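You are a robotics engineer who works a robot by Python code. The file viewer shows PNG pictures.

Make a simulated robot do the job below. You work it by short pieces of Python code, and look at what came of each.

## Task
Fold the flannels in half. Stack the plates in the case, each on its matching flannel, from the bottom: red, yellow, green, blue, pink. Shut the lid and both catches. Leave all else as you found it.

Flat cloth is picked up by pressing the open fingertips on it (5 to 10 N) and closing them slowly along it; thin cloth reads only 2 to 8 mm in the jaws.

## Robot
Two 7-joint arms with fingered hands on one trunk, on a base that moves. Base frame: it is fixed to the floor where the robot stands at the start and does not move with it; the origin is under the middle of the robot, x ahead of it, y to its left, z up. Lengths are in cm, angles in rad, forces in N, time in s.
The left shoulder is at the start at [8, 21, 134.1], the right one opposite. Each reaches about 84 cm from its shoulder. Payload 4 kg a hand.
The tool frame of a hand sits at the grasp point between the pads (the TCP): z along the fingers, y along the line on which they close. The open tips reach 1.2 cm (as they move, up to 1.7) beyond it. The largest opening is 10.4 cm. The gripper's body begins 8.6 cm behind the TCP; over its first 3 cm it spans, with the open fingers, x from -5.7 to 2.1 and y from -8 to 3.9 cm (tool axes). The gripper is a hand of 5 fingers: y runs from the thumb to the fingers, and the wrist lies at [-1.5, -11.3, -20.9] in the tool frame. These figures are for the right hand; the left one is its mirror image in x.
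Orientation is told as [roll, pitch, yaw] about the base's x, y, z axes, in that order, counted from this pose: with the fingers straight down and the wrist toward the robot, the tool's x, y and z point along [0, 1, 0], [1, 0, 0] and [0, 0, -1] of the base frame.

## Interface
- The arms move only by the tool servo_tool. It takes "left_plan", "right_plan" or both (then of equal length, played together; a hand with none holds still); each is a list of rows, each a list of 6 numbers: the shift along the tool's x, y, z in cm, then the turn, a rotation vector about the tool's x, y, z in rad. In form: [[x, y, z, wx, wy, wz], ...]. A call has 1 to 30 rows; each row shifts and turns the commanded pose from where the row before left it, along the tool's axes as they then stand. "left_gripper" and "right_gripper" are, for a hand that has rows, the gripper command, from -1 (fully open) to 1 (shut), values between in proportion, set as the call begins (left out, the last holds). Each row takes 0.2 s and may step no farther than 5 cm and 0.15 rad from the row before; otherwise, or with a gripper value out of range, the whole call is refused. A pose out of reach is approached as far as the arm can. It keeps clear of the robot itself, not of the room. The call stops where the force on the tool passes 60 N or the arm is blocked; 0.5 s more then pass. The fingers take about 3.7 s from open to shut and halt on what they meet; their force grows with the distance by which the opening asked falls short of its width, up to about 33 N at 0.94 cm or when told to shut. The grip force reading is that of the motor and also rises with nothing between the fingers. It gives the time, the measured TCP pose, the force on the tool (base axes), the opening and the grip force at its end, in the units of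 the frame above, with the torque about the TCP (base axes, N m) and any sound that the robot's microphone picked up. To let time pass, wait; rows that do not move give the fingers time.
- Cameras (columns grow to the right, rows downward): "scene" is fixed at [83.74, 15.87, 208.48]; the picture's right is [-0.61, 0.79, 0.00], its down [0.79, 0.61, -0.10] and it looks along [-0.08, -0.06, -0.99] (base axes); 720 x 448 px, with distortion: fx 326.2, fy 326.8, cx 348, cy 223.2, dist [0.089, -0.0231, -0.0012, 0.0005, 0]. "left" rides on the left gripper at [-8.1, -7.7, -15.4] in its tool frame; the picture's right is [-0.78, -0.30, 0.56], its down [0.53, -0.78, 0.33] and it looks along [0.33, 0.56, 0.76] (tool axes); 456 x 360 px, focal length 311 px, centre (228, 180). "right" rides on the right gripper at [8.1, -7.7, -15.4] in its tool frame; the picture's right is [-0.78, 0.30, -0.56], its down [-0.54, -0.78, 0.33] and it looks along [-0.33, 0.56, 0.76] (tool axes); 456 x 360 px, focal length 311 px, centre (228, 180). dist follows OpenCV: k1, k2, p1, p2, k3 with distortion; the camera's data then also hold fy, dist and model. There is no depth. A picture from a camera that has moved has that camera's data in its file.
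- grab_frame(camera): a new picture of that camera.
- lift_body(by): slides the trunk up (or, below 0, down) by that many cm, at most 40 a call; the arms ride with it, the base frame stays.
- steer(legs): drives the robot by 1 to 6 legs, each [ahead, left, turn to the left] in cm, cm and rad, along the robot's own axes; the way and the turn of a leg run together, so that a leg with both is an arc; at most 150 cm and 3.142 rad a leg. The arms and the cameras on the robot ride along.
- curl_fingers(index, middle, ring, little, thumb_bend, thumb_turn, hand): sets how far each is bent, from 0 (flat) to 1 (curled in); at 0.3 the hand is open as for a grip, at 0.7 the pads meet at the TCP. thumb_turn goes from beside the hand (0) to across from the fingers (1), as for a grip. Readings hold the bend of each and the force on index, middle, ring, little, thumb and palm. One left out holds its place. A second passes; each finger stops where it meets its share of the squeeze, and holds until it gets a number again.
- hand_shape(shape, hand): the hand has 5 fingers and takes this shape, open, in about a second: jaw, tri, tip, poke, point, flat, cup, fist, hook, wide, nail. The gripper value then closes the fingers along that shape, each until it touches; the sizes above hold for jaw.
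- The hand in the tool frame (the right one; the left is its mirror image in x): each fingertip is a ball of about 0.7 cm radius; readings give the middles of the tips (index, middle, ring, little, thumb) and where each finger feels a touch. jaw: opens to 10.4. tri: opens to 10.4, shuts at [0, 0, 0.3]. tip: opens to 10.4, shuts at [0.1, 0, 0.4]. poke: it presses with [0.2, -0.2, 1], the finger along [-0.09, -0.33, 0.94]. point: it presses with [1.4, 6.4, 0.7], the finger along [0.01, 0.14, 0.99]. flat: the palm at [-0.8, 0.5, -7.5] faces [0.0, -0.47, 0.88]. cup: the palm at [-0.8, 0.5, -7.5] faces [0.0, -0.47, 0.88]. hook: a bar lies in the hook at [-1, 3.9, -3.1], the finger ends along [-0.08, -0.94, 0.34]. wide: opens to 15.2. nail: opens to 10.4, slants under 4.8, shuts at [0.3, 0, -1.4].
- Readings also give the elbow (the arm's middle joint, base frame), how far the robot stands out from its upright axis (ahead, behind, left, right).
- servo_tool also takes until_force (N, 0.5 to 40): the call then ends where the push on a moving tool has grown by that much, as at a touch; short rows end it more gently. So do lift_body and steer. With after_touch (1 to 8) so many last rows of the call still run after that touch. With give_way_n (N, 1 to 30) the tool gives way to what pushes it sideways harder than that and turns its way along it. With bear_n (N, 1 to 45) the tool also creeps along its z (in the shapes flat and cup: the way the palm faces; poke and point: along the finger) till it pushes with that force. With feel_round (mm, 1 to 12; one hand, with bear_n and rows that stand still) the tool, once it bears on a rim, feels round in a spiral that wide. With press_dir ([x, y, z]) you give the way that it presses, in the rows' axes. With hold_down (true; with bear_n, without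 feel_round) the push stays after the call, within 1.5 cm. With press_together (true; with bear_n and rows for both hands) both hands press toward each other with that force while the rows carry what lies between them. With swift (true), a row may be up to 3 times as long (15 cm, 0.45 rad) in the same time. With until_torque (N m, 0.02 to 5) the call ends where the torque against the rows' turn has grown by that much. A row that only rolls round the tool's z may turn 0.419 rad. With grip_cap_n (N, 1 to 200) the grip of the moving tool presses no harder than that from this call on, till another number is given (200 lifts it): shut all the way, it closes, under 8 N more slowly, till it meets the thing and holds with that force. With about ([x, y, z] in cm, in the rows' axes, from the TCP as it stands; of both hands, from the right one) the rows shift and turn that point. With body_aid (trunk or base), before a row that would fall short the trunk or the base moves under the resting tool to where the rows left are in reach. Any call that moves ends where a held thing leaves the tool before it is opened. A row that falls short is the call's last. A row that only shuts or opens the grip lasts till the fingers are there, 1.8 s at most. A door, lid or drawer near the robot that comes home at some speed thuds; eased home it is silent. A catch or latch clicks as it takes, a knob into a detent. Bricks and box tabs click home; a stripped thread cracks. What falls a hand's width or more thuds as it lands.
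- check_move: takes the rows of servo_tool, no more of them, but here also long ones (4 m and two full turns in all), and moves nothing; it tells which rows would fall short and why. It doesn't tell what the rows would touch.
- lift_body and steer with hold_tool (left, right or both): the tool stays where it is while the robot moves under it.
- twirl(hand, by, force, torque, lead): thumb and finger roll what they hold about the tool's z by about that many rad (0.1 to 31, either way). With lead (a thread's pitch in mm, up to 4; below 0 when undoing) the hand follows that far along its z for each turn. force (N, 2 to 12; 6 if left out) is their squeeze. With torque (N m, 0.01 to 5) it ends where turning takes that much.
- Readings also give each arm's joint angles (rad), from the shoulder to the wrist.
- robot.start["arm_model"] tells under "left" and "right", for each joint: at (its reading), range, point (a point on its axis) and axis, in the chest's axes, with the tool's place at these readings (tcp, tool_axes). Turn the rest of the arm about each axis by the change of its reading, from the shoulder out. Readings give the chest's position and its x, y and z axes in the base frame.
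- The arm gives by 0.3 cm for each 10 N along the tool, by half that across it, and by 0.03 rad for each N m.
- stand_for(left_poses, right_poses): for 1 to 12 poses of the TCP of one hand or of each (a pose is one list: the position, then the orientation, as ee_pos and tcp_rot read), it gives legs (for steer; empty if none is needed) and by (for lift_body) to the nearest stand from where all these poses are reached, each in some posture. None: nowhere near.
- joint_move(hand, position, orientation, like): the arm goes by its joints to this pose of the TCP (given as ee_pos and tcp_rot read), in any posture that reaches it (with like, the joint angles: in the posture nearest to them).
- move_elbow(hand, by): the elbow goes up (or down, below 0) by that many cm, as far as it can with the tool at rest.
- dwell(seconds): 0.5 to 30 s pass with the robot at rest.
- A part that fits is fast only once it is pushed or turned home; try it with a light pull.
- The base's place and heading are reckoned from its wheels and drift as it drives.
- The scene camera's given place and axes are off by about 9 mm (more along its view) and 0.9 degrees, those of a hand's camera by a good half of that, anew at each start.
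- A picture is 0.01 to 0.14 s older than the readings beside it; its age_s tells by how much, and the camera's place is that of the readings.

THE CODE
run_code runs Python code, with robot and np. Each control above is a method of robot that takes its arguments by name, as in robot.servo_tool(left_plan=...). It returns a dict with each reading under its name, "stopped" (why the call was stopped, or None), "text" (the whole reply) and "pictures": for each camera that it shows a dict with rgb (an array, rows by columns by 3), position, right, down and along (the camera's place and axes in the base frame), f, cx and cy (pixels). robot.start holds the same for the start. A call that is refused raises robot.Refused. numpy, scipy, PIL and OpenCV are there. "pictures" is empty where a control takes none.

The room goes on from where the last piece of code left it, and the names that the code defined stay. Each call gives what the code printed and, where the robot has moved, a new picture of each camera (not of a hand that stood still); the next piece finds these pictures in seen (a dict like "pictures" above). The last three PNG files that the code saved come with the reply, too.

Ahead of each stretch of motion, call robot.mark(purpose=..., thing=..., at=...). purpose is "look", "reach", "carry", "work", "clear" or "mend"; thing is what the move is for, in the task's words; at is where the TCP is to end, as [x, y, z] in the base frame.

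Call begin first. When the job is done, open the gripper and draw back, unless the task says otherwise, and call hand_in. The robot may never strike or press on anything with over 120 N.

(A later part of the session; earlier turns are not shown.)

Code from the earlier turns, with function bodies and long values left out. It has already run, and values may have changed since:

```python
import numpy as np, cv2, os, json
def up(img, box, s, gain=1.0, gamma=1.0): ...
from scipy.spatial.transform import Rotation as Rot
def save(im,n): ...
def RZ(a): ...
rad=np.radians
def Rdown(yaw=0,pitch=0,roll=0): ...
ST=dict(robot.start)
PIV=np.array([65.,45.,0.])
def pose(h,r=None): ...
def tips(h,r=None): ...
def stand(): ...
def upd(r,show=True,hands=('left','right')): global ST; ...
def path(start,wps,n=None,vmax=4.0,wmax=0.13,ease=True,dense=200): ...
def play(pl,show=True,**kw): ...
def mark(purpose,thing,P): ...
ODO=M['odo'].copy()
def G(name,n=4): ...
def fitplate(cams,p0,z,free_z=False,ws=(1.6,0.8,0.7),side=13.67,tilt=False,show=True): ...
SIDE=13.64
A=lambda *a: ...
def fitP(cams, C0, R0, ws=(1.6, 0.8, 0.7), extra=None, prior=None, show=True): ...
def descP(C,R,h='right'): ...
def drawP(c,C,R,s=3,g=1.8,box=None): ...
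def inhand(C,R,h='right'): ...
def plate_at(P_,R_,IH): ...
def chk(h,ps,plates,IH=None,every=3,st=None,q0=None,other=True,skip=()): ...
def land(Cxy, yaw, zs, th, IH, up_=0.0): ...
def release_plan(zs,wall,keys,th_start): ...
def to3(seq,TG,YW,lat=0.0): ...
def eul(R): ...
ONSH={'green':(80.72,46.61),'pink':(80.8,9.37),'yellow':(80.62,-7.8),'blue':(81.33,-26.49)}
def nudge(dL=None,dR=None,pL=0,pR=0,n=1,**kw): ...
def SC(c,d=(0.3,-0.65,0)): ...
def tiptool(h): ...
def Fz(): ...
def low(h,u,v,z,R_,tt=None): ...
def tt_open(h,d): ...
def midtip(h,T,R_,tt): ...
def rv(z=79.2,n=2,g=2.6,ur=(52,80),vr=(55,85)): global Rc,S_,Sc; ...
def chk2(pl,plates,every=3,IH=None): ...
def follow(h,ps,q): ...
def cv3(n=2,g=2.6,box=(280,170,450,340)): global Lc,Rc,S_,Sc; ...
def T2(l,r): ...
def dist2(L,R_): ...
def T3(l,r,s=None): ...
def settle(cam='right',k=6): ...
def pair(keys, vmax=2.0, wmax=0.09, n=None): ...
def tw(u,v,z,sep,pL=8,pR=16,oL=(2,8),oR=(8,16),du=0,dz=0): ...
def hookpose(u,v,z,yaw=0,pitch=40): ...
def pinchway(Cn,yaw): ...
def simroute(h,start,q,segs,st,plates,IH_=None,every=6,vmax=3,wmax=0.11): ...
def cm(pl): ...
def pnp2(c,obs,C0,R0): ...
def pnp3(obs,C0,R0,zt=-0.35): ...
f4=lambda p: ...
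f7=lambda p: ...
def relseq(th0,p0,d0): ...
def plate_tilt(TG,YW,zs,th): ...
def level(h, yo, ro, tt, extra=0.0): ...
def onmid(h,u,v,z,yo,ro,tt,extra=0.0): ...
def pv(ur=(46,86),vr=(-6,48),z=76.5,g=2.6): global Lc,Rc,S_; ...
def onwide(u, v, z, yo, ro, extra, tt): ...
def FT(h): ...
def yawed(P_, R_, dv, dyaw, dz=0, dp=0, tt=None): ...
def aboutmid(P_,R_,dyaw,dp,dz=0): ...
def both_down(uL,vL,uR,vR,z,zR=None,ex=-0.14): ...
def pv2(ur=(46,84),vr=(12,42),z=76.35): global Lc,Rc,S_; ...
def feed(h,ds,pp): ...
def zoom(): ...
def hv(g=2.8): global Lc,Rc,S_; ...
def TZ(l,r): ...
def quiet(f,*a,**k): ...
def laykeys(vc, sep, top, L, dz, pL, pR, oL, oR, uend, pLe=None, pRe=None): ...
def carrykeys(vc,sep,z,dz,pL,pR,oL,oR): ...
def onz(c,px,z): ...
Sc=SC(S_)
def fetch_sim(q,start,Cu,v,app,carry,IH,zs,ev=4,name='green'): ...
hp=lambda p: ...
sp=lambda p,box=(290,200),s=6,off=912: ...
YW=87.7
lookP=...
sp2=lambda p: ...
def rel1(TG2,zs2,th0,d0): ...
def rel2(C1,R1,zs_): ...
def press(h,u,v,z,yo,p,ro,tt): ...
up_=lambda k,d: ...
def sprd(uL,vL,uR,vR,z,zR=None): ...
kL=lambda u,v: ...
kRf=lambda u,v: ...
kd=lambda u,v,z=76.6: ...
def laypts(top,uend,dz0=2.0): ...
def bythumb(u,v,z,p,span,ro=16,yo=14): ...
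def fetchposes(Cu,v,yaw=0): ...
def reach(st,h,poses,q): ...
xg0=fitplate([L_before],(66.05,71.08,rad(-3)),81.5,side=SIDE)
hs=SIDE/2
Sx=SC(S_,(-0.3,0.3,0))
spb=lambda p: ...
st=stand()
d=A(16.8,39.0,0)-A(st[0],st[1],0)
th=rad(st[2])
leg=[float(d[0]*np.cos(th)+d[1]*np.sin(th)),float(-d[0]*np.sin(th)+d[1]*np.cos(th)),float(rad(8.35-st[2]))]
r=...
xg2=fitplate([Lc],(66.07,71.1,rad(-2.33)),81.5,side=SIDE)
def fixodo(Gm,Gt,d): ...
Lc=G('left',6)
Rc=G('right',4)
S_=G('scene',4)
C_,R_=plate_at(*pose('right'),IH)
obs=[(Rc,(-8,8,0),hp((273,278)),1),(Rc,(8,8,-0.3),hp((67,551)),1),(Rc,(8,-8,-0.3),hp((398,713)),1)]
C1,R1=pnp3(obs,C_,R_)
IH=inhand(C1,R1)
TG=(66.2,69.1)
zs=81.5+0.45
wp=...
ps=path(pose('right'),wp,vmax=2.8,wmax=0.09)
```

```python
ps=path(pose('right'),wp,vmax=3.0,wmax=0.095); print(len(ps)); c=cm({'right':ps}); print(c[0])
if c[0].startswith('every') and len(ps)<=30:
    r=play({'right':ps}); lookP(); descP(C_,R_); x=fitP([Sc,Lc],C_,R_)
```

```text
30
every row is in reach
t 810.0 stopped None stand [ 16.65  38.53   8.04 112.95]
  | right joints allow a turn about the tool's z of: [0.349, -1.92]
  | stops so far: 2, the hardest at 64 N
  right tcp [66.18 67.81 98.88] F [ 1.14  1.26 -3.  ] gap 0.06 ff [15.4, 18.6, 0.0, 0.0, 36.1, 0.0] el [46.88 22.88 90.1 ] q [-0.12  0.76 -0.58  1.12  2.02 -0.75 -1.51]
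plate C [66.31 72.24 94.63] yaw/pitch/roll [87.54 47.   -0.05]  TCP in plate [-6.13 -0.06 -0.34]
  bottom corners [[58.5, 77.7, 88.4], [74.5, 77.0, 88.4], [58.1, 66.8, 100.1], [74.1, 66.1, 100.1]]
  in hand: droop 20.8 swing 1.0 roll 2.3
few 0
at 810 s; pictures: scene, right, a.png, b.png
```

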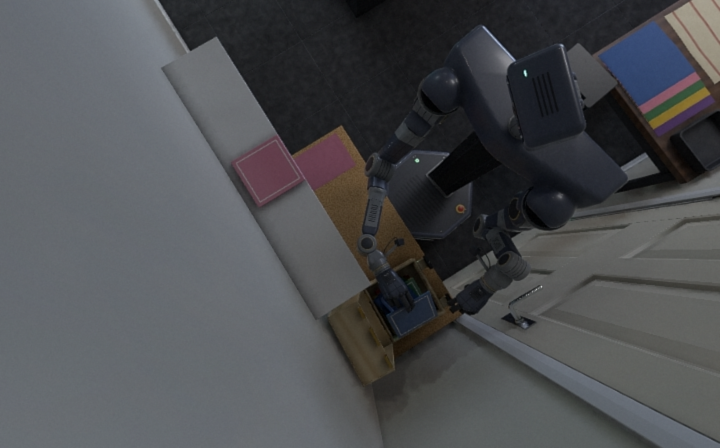

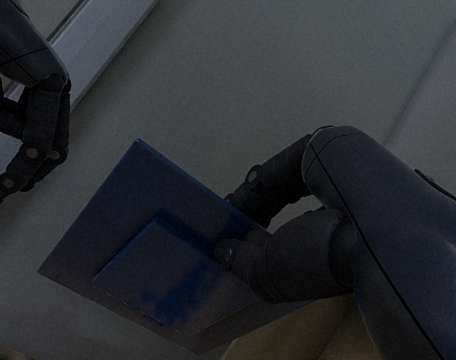

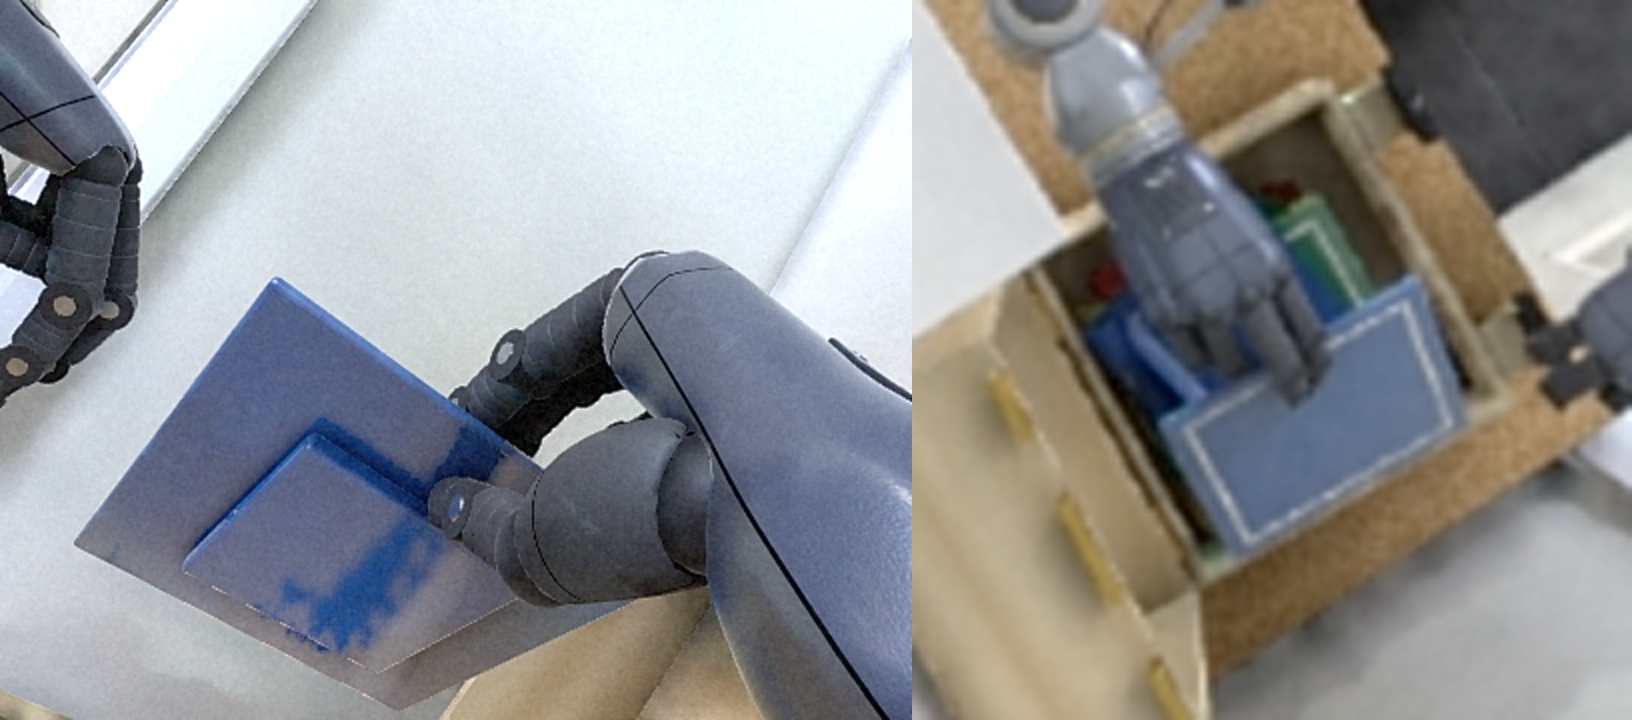

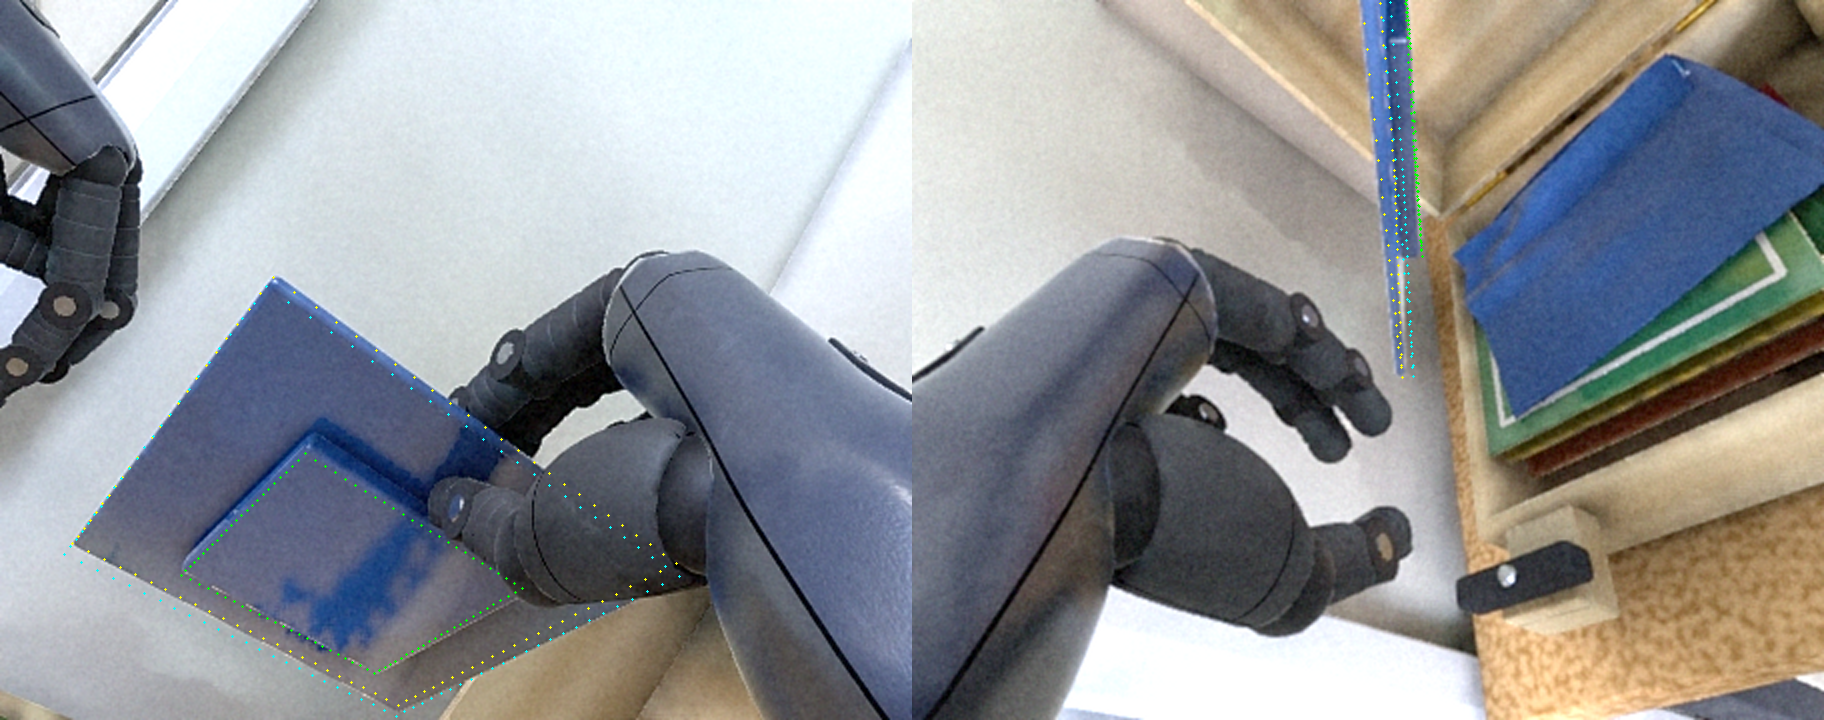

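```python
obs=[(Rc,(-8,8,0),hp((273,277)),1),(Rc,(8,8,-0.3),hp((75,543)),1),(Rc,(8,-8,-0.3),hp((400,710)),1),
     (Sc,(-hs,hs,0),sp2((1403,300)),1),(Sc,(hs,hs,0),sp2((1452,428)),1),(Sc,(hs,-hs,0),sp2((1243,540)),1),(Sc,(-hs,-hs,0),sp2((1180,428)),1),(Lc,(8,8,-0.1),hp((487,376)),1)]
C1,R1=pnp3(obs,C_,R_); descP(C1,R1); IH=inhand(C1,R1)
TG=(66.15,69.1); zs=82.0
wp=[land(TG,YW,zs,42,IH,2.2),land(TG,YW,zs,38,IH,0.4),land(TG,YW,zs,37.5,IH,-0.1)]
ps=path(pose('right'),wp,vmax=1.0,wmax=0.05); print(len(ps)); chk('right',ps,ONSH,IH=IH,every=3); c=cm({'right':ps}); print(c[0])
F0=FT('right')
if c[0].startswith('every'):
    r=play({'right':ps}); print(FT('right')-F0); lookP(); descP(C_,R_); x=fitP([Sc,Lc],C_,R_)
```

```text
res [ 0.3 -0.4 -0.2  0.8  0.  -0.2  0.4  0.9 -0.7 -0.   0.7  0.5  1.4  0.3 -0.7  0.   0.8]
plate C [66.35 72.24 94.71] yaw/pitch/roll [87.09 46.02  0.34]  TCP in plate [-6.08 -0.06 -0.29]
  bottom corners [[58.6, 77.9, 88.6], [74.6, 77.0, 88.6], [58.1, 66.8, 100.2], [74.0, 65.9, 100.1]]
  in hand: droop 19.8 swing 0.6 roll 2.9
11
 0 [66.2 67.8 98.6] q [-0.1  0.8 -0.6  1.1  2.1 -0.8 -1.6] dq0.06  hand 6.5 shelf#5 plate 2.0 lidlo
 3 [66.1 67.3 96.1] q [-0.2  0.7 -0.5  1.   2.1 -0.8 -1.7] dq0.05  hand 6.5 lidmid#5 plate 2.1 lidlo
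 6 [66.1 66.7 93.4] q [-0.2  0.7 -0.4  0.9  2.2 -0.9 -1.8] dq0.05  hand 6.4 lidmid#5 plate 2.1 lidlo
 9 [66.1 66.1 91. ] q [-0.2  0.7 -0.4  0.8  2.3 -1.  -2. ] dq0.04  hand 5.4 table#2 plate 1.2 cB
10 [66.1 66.1 90.6] q [-0.2  0.7 -0.4  0.8  2.3 -1.  -2. ] dq0.02  hand 5.0 table#2 plate 1.1 cB
every row is in reach
t 813.3 stopped None stand [ 16.65  38.53   8.04 112.91]
  | right joints allow a turn about the tool's z of: [1.047, -1.396]
  | stops so far: 2, the hardest at 64 N
  right tcp [66.12 65.81 90.64] F [ 1.03  1.86 -4.4 ] gap 0.06 ff [15.5, 18.6, 0.0, 0.0, 37.0, 0.0] el [43.46 23.74 87.7 ] q [-0.2   0.64 -0.41  0.86  2.29 -1.   -1.98]
[-0.11  0.6  -1.4   0.38  0.13 -0.02]
plate C [66.27 70.79 87.14] yaw/pitch/roll [87.59 37.84  0.04]  TCP in plate [-6.08 -0.06 -0.29]
  bottom corners [[58.5, 77.1, 81.8], [74.5, 76.5, 81.8], [58.0, 64.5, 91.7], [74.0, 63.8, 91.7]]
  in hand: droop 19.8 swing 0.6 roll 2.9
n/side [ 5 11 37 22] med res 0.022
plate C [66.35 70.58 87.23] yaw/pitch/roll [87.64 38.    0.64]  TCP in plate [-5.86  0.03 -0.25]
  bottom corners [[58.6, 77.0, 82.0], [74.6, 76.2, 81.8], [58.1, 64.4, 91.8], [74.1, 63.6, 91.7]]
  in hand: droop 20.0 swing 0.7 roll 3.5
at 813 s; pictures: scene, right, a.png, b.png
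```

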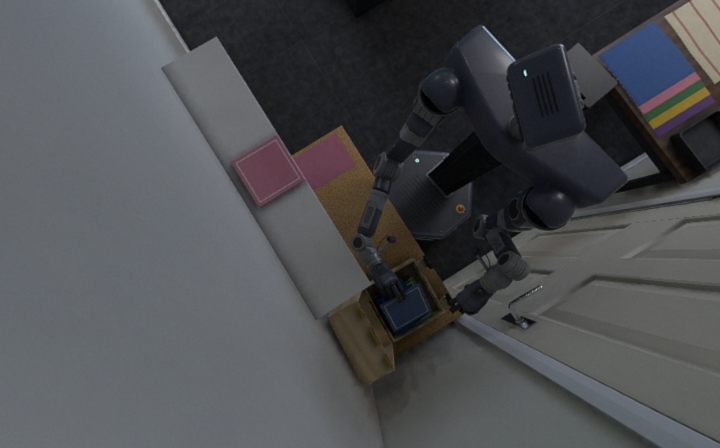

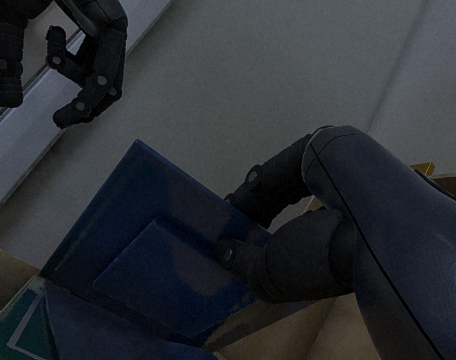

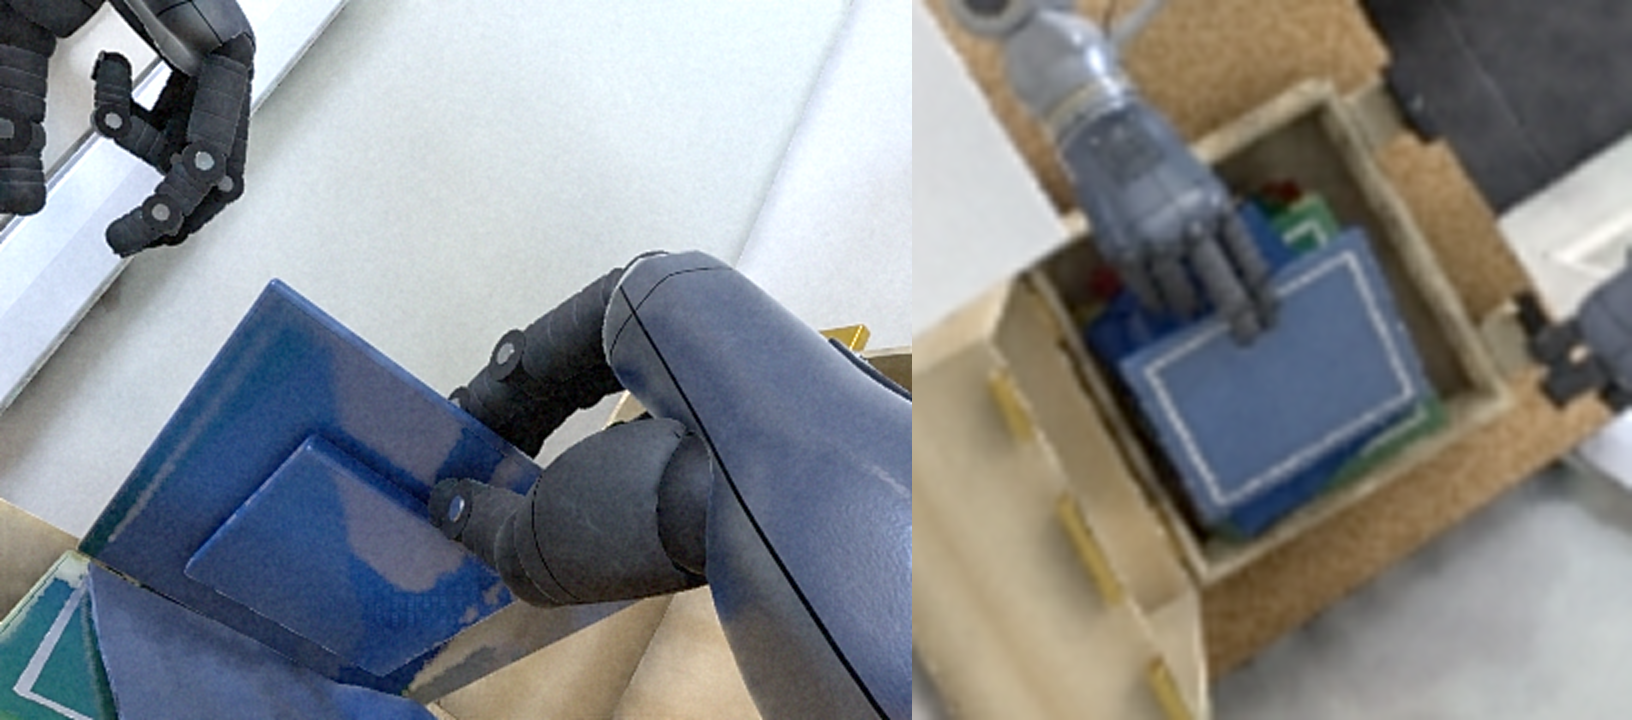

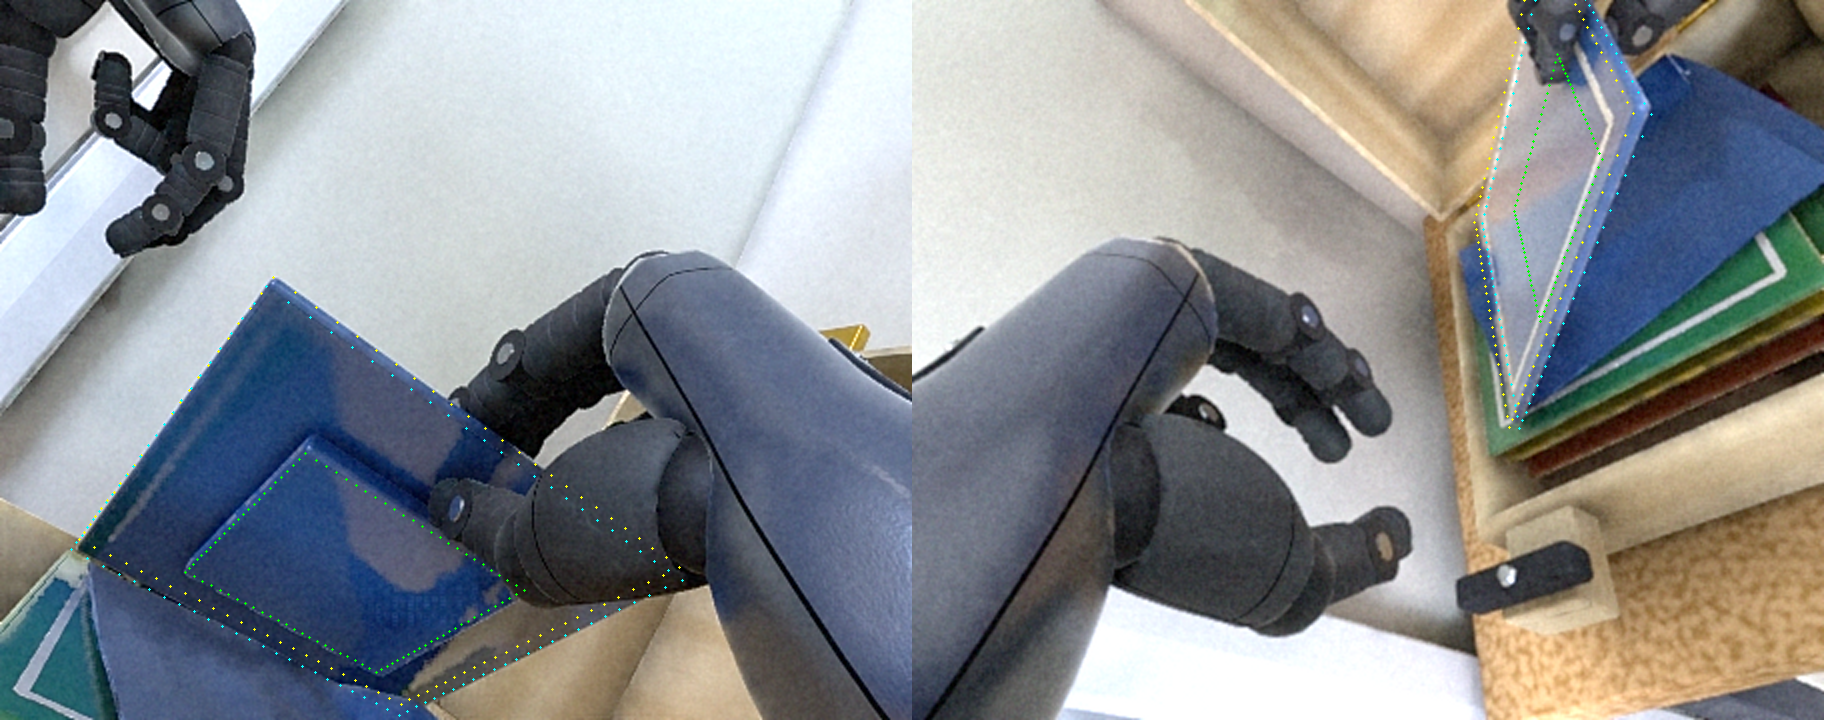

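```python
F0=FT('right')
r=nudge(dR=(-0.15,0.3,-0.22),n=2); print(FT('right')-F0)
lookP(); x=fitP([Sc,Lc],C_,R_)
C1,R1=x; E=C1+R1@A(8,0,-0.5); TGm=(E-RZ(rad(YW))@A(8,0,0))[:2]; print(E,TGm)
ps1,k2=rel1(TGm,E[2]+0.1,37.8,2.6)
print([np.round(p[0],2).tolist()+[eul(p[1]).tolist()] for p in ps1]); print(cm({'right':ps1})[0])
```

```text
t 814.1 stopped None stand [ 16.65  38.53   8.04 112.91]
  | right joints allow a turn about the tool's z of: [1.047, -1.396]
  | stops so far: 2, the hardest at 64 N
  right tcp [66.   66.04 90.35] F [ 1.08  1.45 -2.7 ] gap 0.06 ff [15.4, 18.6, 0.0, 0.0, 36.6, 0.1] el [43.44 23.84 87.7 ] q [-0.21  0.64 -0.4   0.85  2.29 -1.   -1.99]
[ 0.04 -0.41  1.7  -0.17 -0.04  0.3 ]
n/side [ 5 13 37 22] med res 0.016
plate C [66.23 70.83 86.97] yaw/pitch/roll [87.48 37.77  0.5 ]  TCP in plate [-5.86  0.01 -0.26]
  bottom corners [[58.5, 77.2, 81.7], [74.5, 76.4, 81.6], [57.9, 64.6, 91.5], [73.9, 63.8, 91.4]]
  in hand: droop 19.8 swing 0.5 roll 3.4
[66.49 76.84 81.68] [66.17 68.84]
start offset [-0.05  0.06  0.19] [ 0.4 -2.6  1.2]
[[66.0, 66.04, 90.35, [97, -72, -8]], [66.0, 65.98, 90.44, [96, -71, -8]], [66.0, 65.88, 90.58, [94, -69, -6]], [66.01, 65.8, 90.7, [92, -67, -4]], [66.02, 65.67, 90.77, [91, -64, -3]], [66.02, 65.57, 90.83, [89, -61, -2]], [66.02, 65.5, 90.86, [89, -58, -1]], [66.03, 65.46, 90.85, [88, -55, 0]]]
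every row is in reach
at 814 s; pictures: scene, a.png, b.png
```

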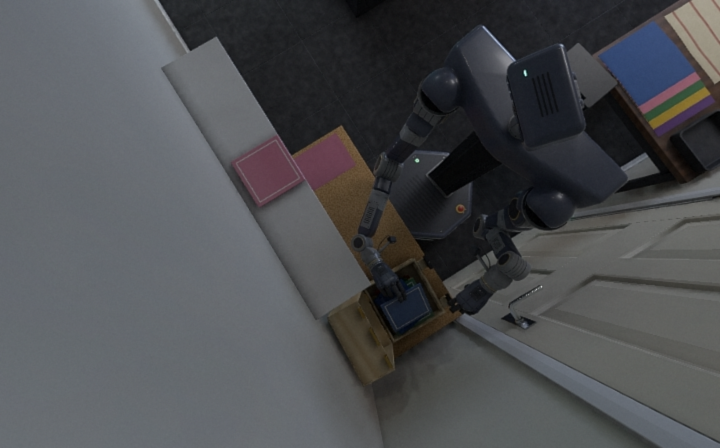

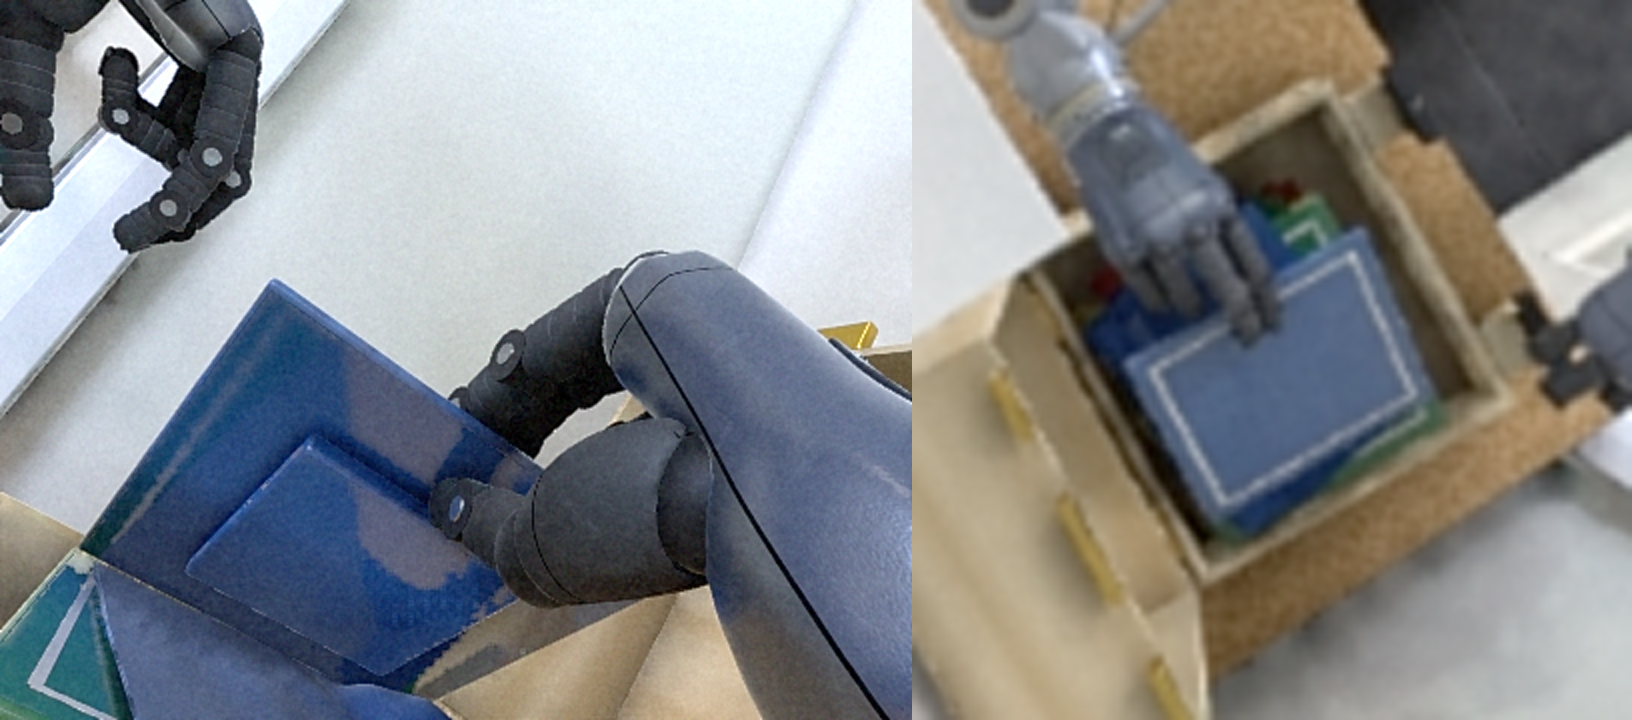

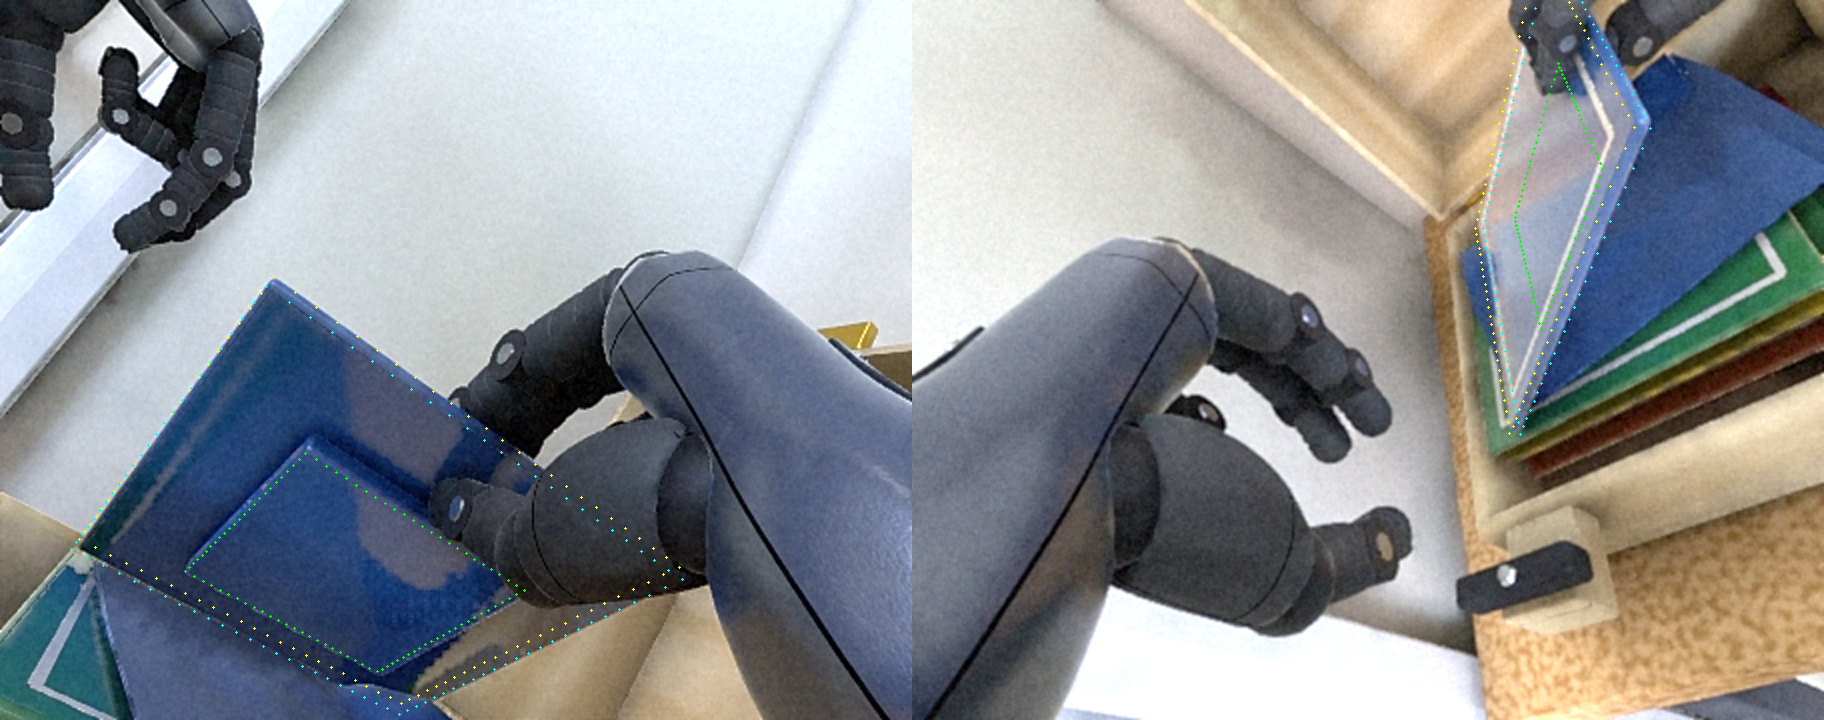

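```python
zs=E[2]+0.1; TG=tuple(TGm)
mark('clear','blue plate',A(65.9,64.5,83.7))
r=play({'right':ps1},right_gripper=0.3)
lookP(); C1,R1=fitP([Sc,Lc],*plate_tilt(TG,YW,zs,31))
save(np.hstack([drawP(Rc,C1,R1,2,2.8),drawP(Lc,C1,R1,2,2.8)]),'b.png')
ps2=rel2(C1,R1,zs-0.12)
print([np.round(p[0],2).tolist()+[int(eul(p[1])[1])] for p in ps2]); print(cm({'right':ps2})[0]); chk('right',ps2,ONSH,every=4)
```

```text
t 817.2 stopped None stand [ 16.65  38.53   8.04 112.91]
  | right joints allow a turn about the tool's z of: [0.349, -1.92]
  | stops so far: 2, the hardest at 64 N
  right tcp [66.   65.42 90.87] F [ 1.82  2.03 -1.5 ] gap 3.63 ff [0.0, 0.0, 0.1, 0.0, 0.9, 0.0] el [45.24 20.99 88.5 ] q [-0.04  0.68 -0.63  1.11  1.9  -0.79 -1.46]
n/side [25 16 41 22] med res 0.020
plate C [66.74 71.32 85.77] yaw/pitch/roll [83.77 28.94 -0.36]  TCP in plate [-7.67  0.08  1.59]
  bottom corners [[59.5, 78.9, 81.4], [75.4, 77.2, 81.5], [58.0, 65.0, 89.2], [73.9, 63.3, 89.3]]
  in hand: droop -5.8 swing -3.6 roll 2.2
TG [66.61 70.08] yaw 83.76881359648931 d0 0.3330811651716621
start offset [-0.27 -0.11 -0.57]
[[66.06, 65.67, 90.56, -51], [66.11, 65.96, 90.22, -48], [66.17, 66.25, 89.77, -44], [66.23, 66.58, 89.29, -41], [66.29, 66.95, 88.78, -37], [66.33, 66.9, 88.26, -34], [66.33, 66.85, 87.61, -30], [66.33, 66.82, 86.93, -27], [66.33, 66.8, 86.21, -24], [66.32, 66.68, 85.54, -21], [66.32, 66.57, 84.97, -18], [66.31, 66.45, 84.4, -15], [66.31, 66.3, 84.17, -14], [66.3, 66.16, 83.93, -13], [66.29, 66.0, 83.8, -12], [66.29, 65.82, 83.8, -11], [66.28, 65.64, 83.79, -11], [66.28, 65.34, 83.79, -11], [66.28, 65.14, 83.79, -11]]
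every row is in reach
 0 [66.1 65.7 90.6] q [-0.   0.7 -0.7  1.1  1.8 -0.8 -1.4] dq0.08  hand 6.6 lidmid#5 
 4 [66.3 66.9 88.8] q [-0.   0.9 -0.8  1.1  1.6 -0.8 -1. ] dq0.08  hand 6.3 lidmid#5 
 8 [66.3 66.8 86.2] q [-0.1  1.  -1.   1.   1.4 -0.8 -0.8] dq0.05  hand 4.7 shelf#2 
12 [66.3 66.3 84.2] q [-0.1  1.1 -1.   0.9  1.4 -0.9 -0.7] dq0.01  hand 3.8 shelf#2 
16 [66.3 65.6 83.8] q [-0.1  1.1 -1.   0.9  1.4 -0.9 -0.6] dq0.01  hand 3.5 shelf#2 
18 [66.3 65.1 83.8] q [-0.1  1.1 -1.   0.9  1.3 -0.9 -0.6] dq0.01  hand 3.1 cR#11
at 817 s; pictures: scene, right, a.png, b.png
```

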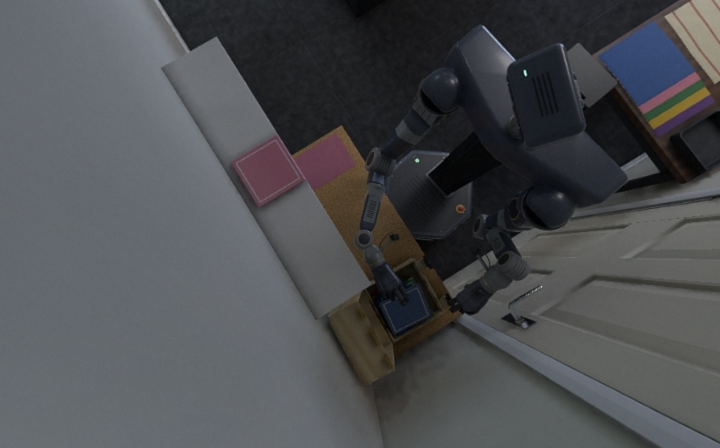

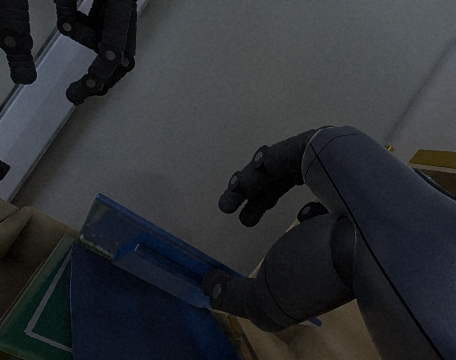

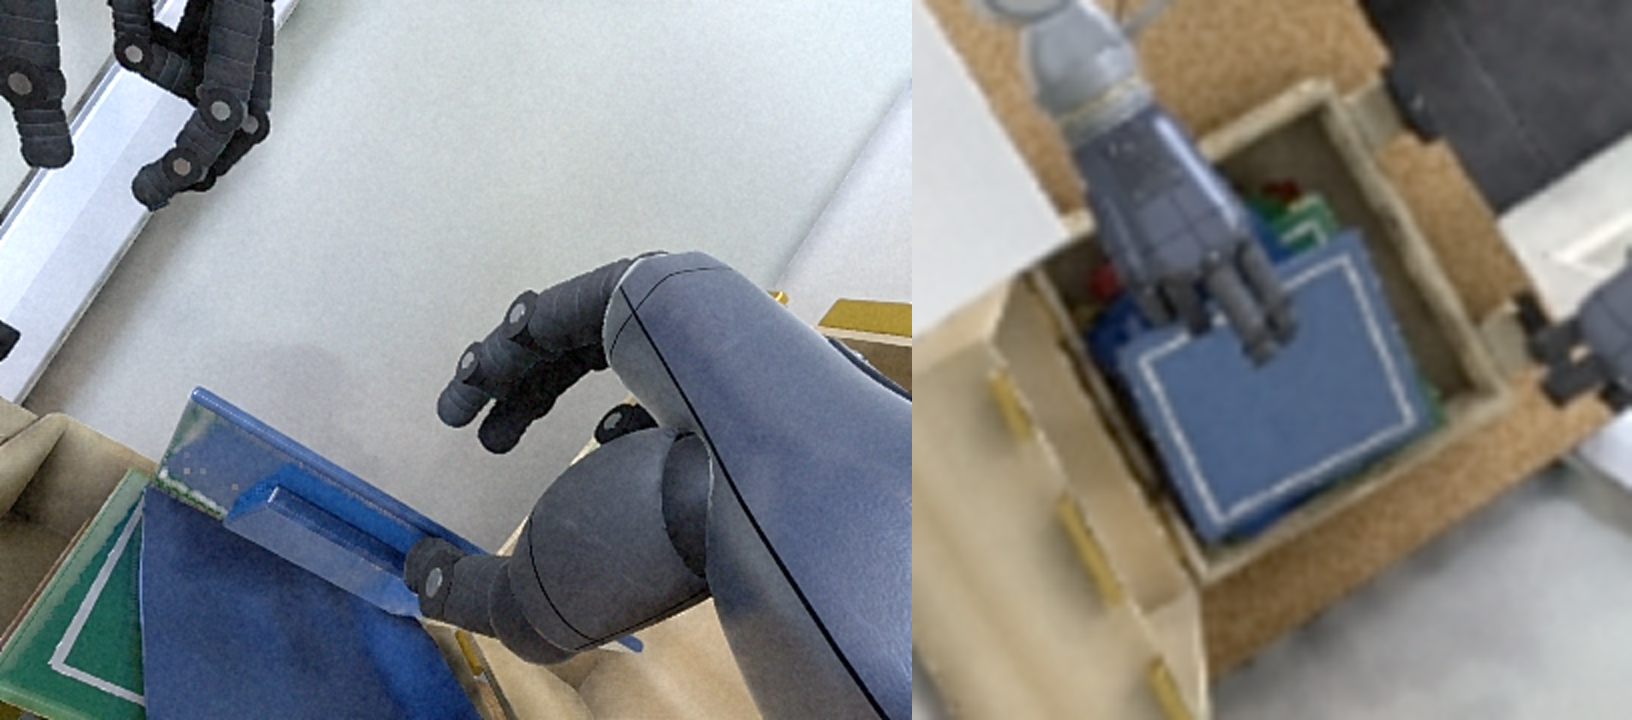

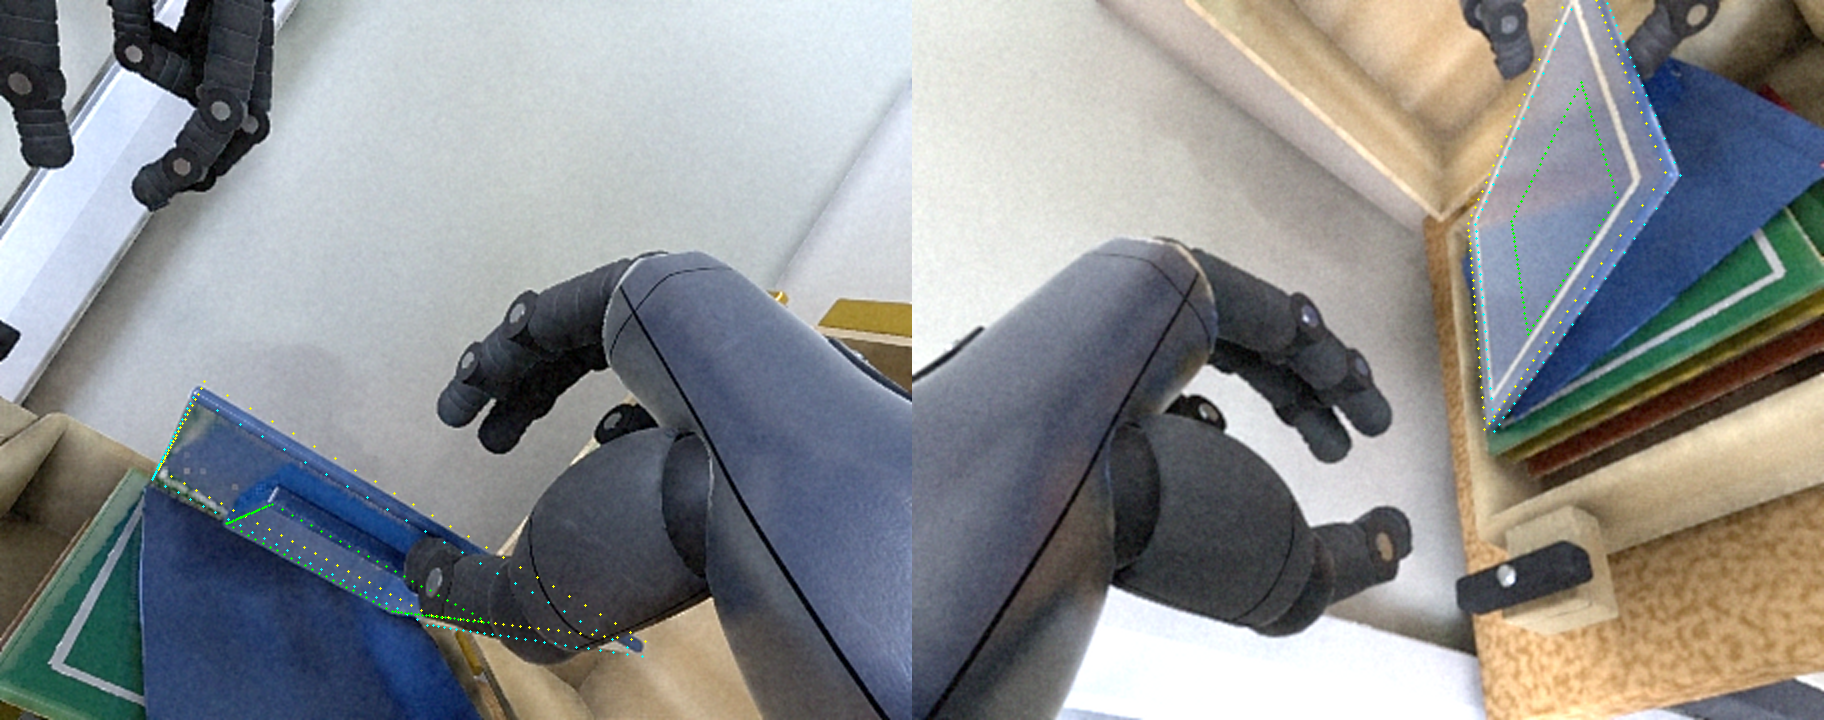

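```python
def rel2b(C1,R1,zs_,dmid=0.85):
    E=C1+R1@A(8,0,-0.5); e=Rot.from_matrix(R1).as_euler('ZYX',degrees=True); yw=e[0]; TGm=(E-RZ(rad(yw))@A(8,0,0))[:2]
    tl=R1.T@(tips('right')[4]-C1); d0=8+tl[0]; print('TG',TGm,'yaw',yw,'d0',d0,'thumb in plate',tl)
    k=np.array([(min(31,e[1]),55,5.05,d0,.72),(min(27.5,e[1]-2.5),48,6.1,min(1.9,d0+0.32),.75),(21,37,7.8,dmid,.85),(13,24,8.8,.55,1),(7,15,8.8,.1,.85),(3.5,12,8.8,-.3,.5),(2,11,8.8,-.75,.12)])
    rows=np.array([0,2,5,9,12,14.5,17]); kk=[tuple(a) for a in np.array([np.interp(np.arange(0,18),rows,k[:,j]) for j in range(5)]).T]
    ps=to3(release_plan(zs_,0,kk,31),TGm,yw,tl[1]); ps=[(p[0],Rdown(YW+(yw-YW)*min(1,i/8),kk[i][1])) for i,p in enumerate(ps)]
    dP=pose('right')[0]-ps[0][0]; print('start offset',dP.round(2))
    ps=[(p[0]+dP*max(0,1-i/6),p[1]) for i,p in enumerate(ps)][1:]
    return ps+[(ps[-1][0]+A(0,-0.3,0),ps[-1][1]),(ps[-1][0]+A(0,-0.5,0),ps[-1][1])]
ps2=rel2b(C1,R1,81.72)
print([np.round(p[0],2).tolist()+[int(eul(p[1])[1])] for p in ps2]); c=cm({'right':ps2}); print(c[0]); chk('right',ps2,ONSH,every=4)
if c[0].startswith('every'):
    r=play({'right':ps2},right_gripper=-0.4); print(tips('right')[[0,1,4]])
    lookP(); x=fitP([Sc,Lc],A(66.6,70.2,83.0),RZ(rad(83.8)))
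    if x: save(np.hstack([drawP(Rc,*x,2,2.8),drawP(Lc,*x,2,2.8)]),'b.png')
```

```text
TG [66.61 70.08] yaw 83.76881359648931 d0 0.3330811651716621 thumb in plate [-7.67  0.02 -0.97]
start offset [-0.06  0.12 -0.13]
[[66.04, 65.69, 90.61, -51], [66.09, 66.0, 90.33, -48], [66.12, 66.2, 89.91, -44], [66.16, 66.43, 89.44, -41], [66.2, 66.7, 88.94, -37], [66.21, 66.69, 88.34, -34], [66.22, 66.72, 87.68, -30], [66.22, 66.76, 86.99, -27], [66.23, 66.81, 86.27, -24], [66.22, 66.7, 85.6, -21], [66.2, 66.58, 85.03, -18], [66.19, 66.47, 84.46, -15], [66.17, 66.32, 84.23, -14], [66.16, 66.17, 83.99, -13], [66.14, 66.01, 83.87, -12], [66.12, 65.84, 83.86, -11], [66.1, 65.66, 83.85, -11], [66.1, 65.36, 83.85, -11], [66.1, 65.16, 83.85, -11]]
every row is in reach
 0 [66.  65.7 90.6] q [-0.   0.7 -0.7  1.1  1.8 -0.8 -1.4] dq0.09  hand 6.6 lidmid#5 
 4 [66.2 66.7 88.9] q [-0.   0.9 -0.9  1.1  1.5 -0.7 -0.9] dq0.10  hand 6.6 lidmid#5 
 8 [66.2 66.8 86.3] q [-0.1  1.  -1.   1.1  1.3 -0.8 -0.7] dq0.05  hand 5.5 shelf#2 
12 [66.2 66.3 84.2] q [-0.1  1.1 -1.   1.   1.3 -0.9 -0.5] dq0.01  hand 4.4 cR#11 
16 [66.1 65.7 83.9] q [-0.1  1.1 -1.1  1.   1.3 -0.9 -0.5] dq0.01  hand 3.7 cR#11 
18 [66.1 65.2 83.9] q [-0.1  1.1 -1.1  1.   1.3 -0.9 -0.5] dq0.01  hand 3.2 cR#11 
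t 821.6 stopped None stand [ 16.65  38.53   8.04 112.94]
  | right joints allow a turn about the tool's z of: [2.443, -0.873]
  | stops so far: 2, the hardest at 64 N
  right tcp [66.04 65.24 83.94] F [-0.57  1.28  1.  ] gap 7.3 ff [0.0, 0.0, 0.1, 0.0, 0.1, 0.0] el [53.4  22.86 97.8 ] q [-0.08  1.07 -1.08  1.04  1.25 -0.91 -0.48]
[[65.72 69.59 84.38]
 [67.47 69.42 84.39]
 [65.51 61.01 82.74]]
n/side [44 29 43 38] med res 0.023
plate C [66.88 70.66 82.83] yaw/pitch/roll [86.27 -0.28  1.07]  TCP in plate [-5.46  0.51  1.13]
  bottom corners [[59.4, 79.2, 82.5], [75.4, 78.1, 82.2], [58.4, 63.2, 82.4], [74.3, 62.2, 82.1]]
  in hand: droop -79.1 swing 2.4 roll -2.2
at 822 s; pictures: scene, right, a.png, b.png
```

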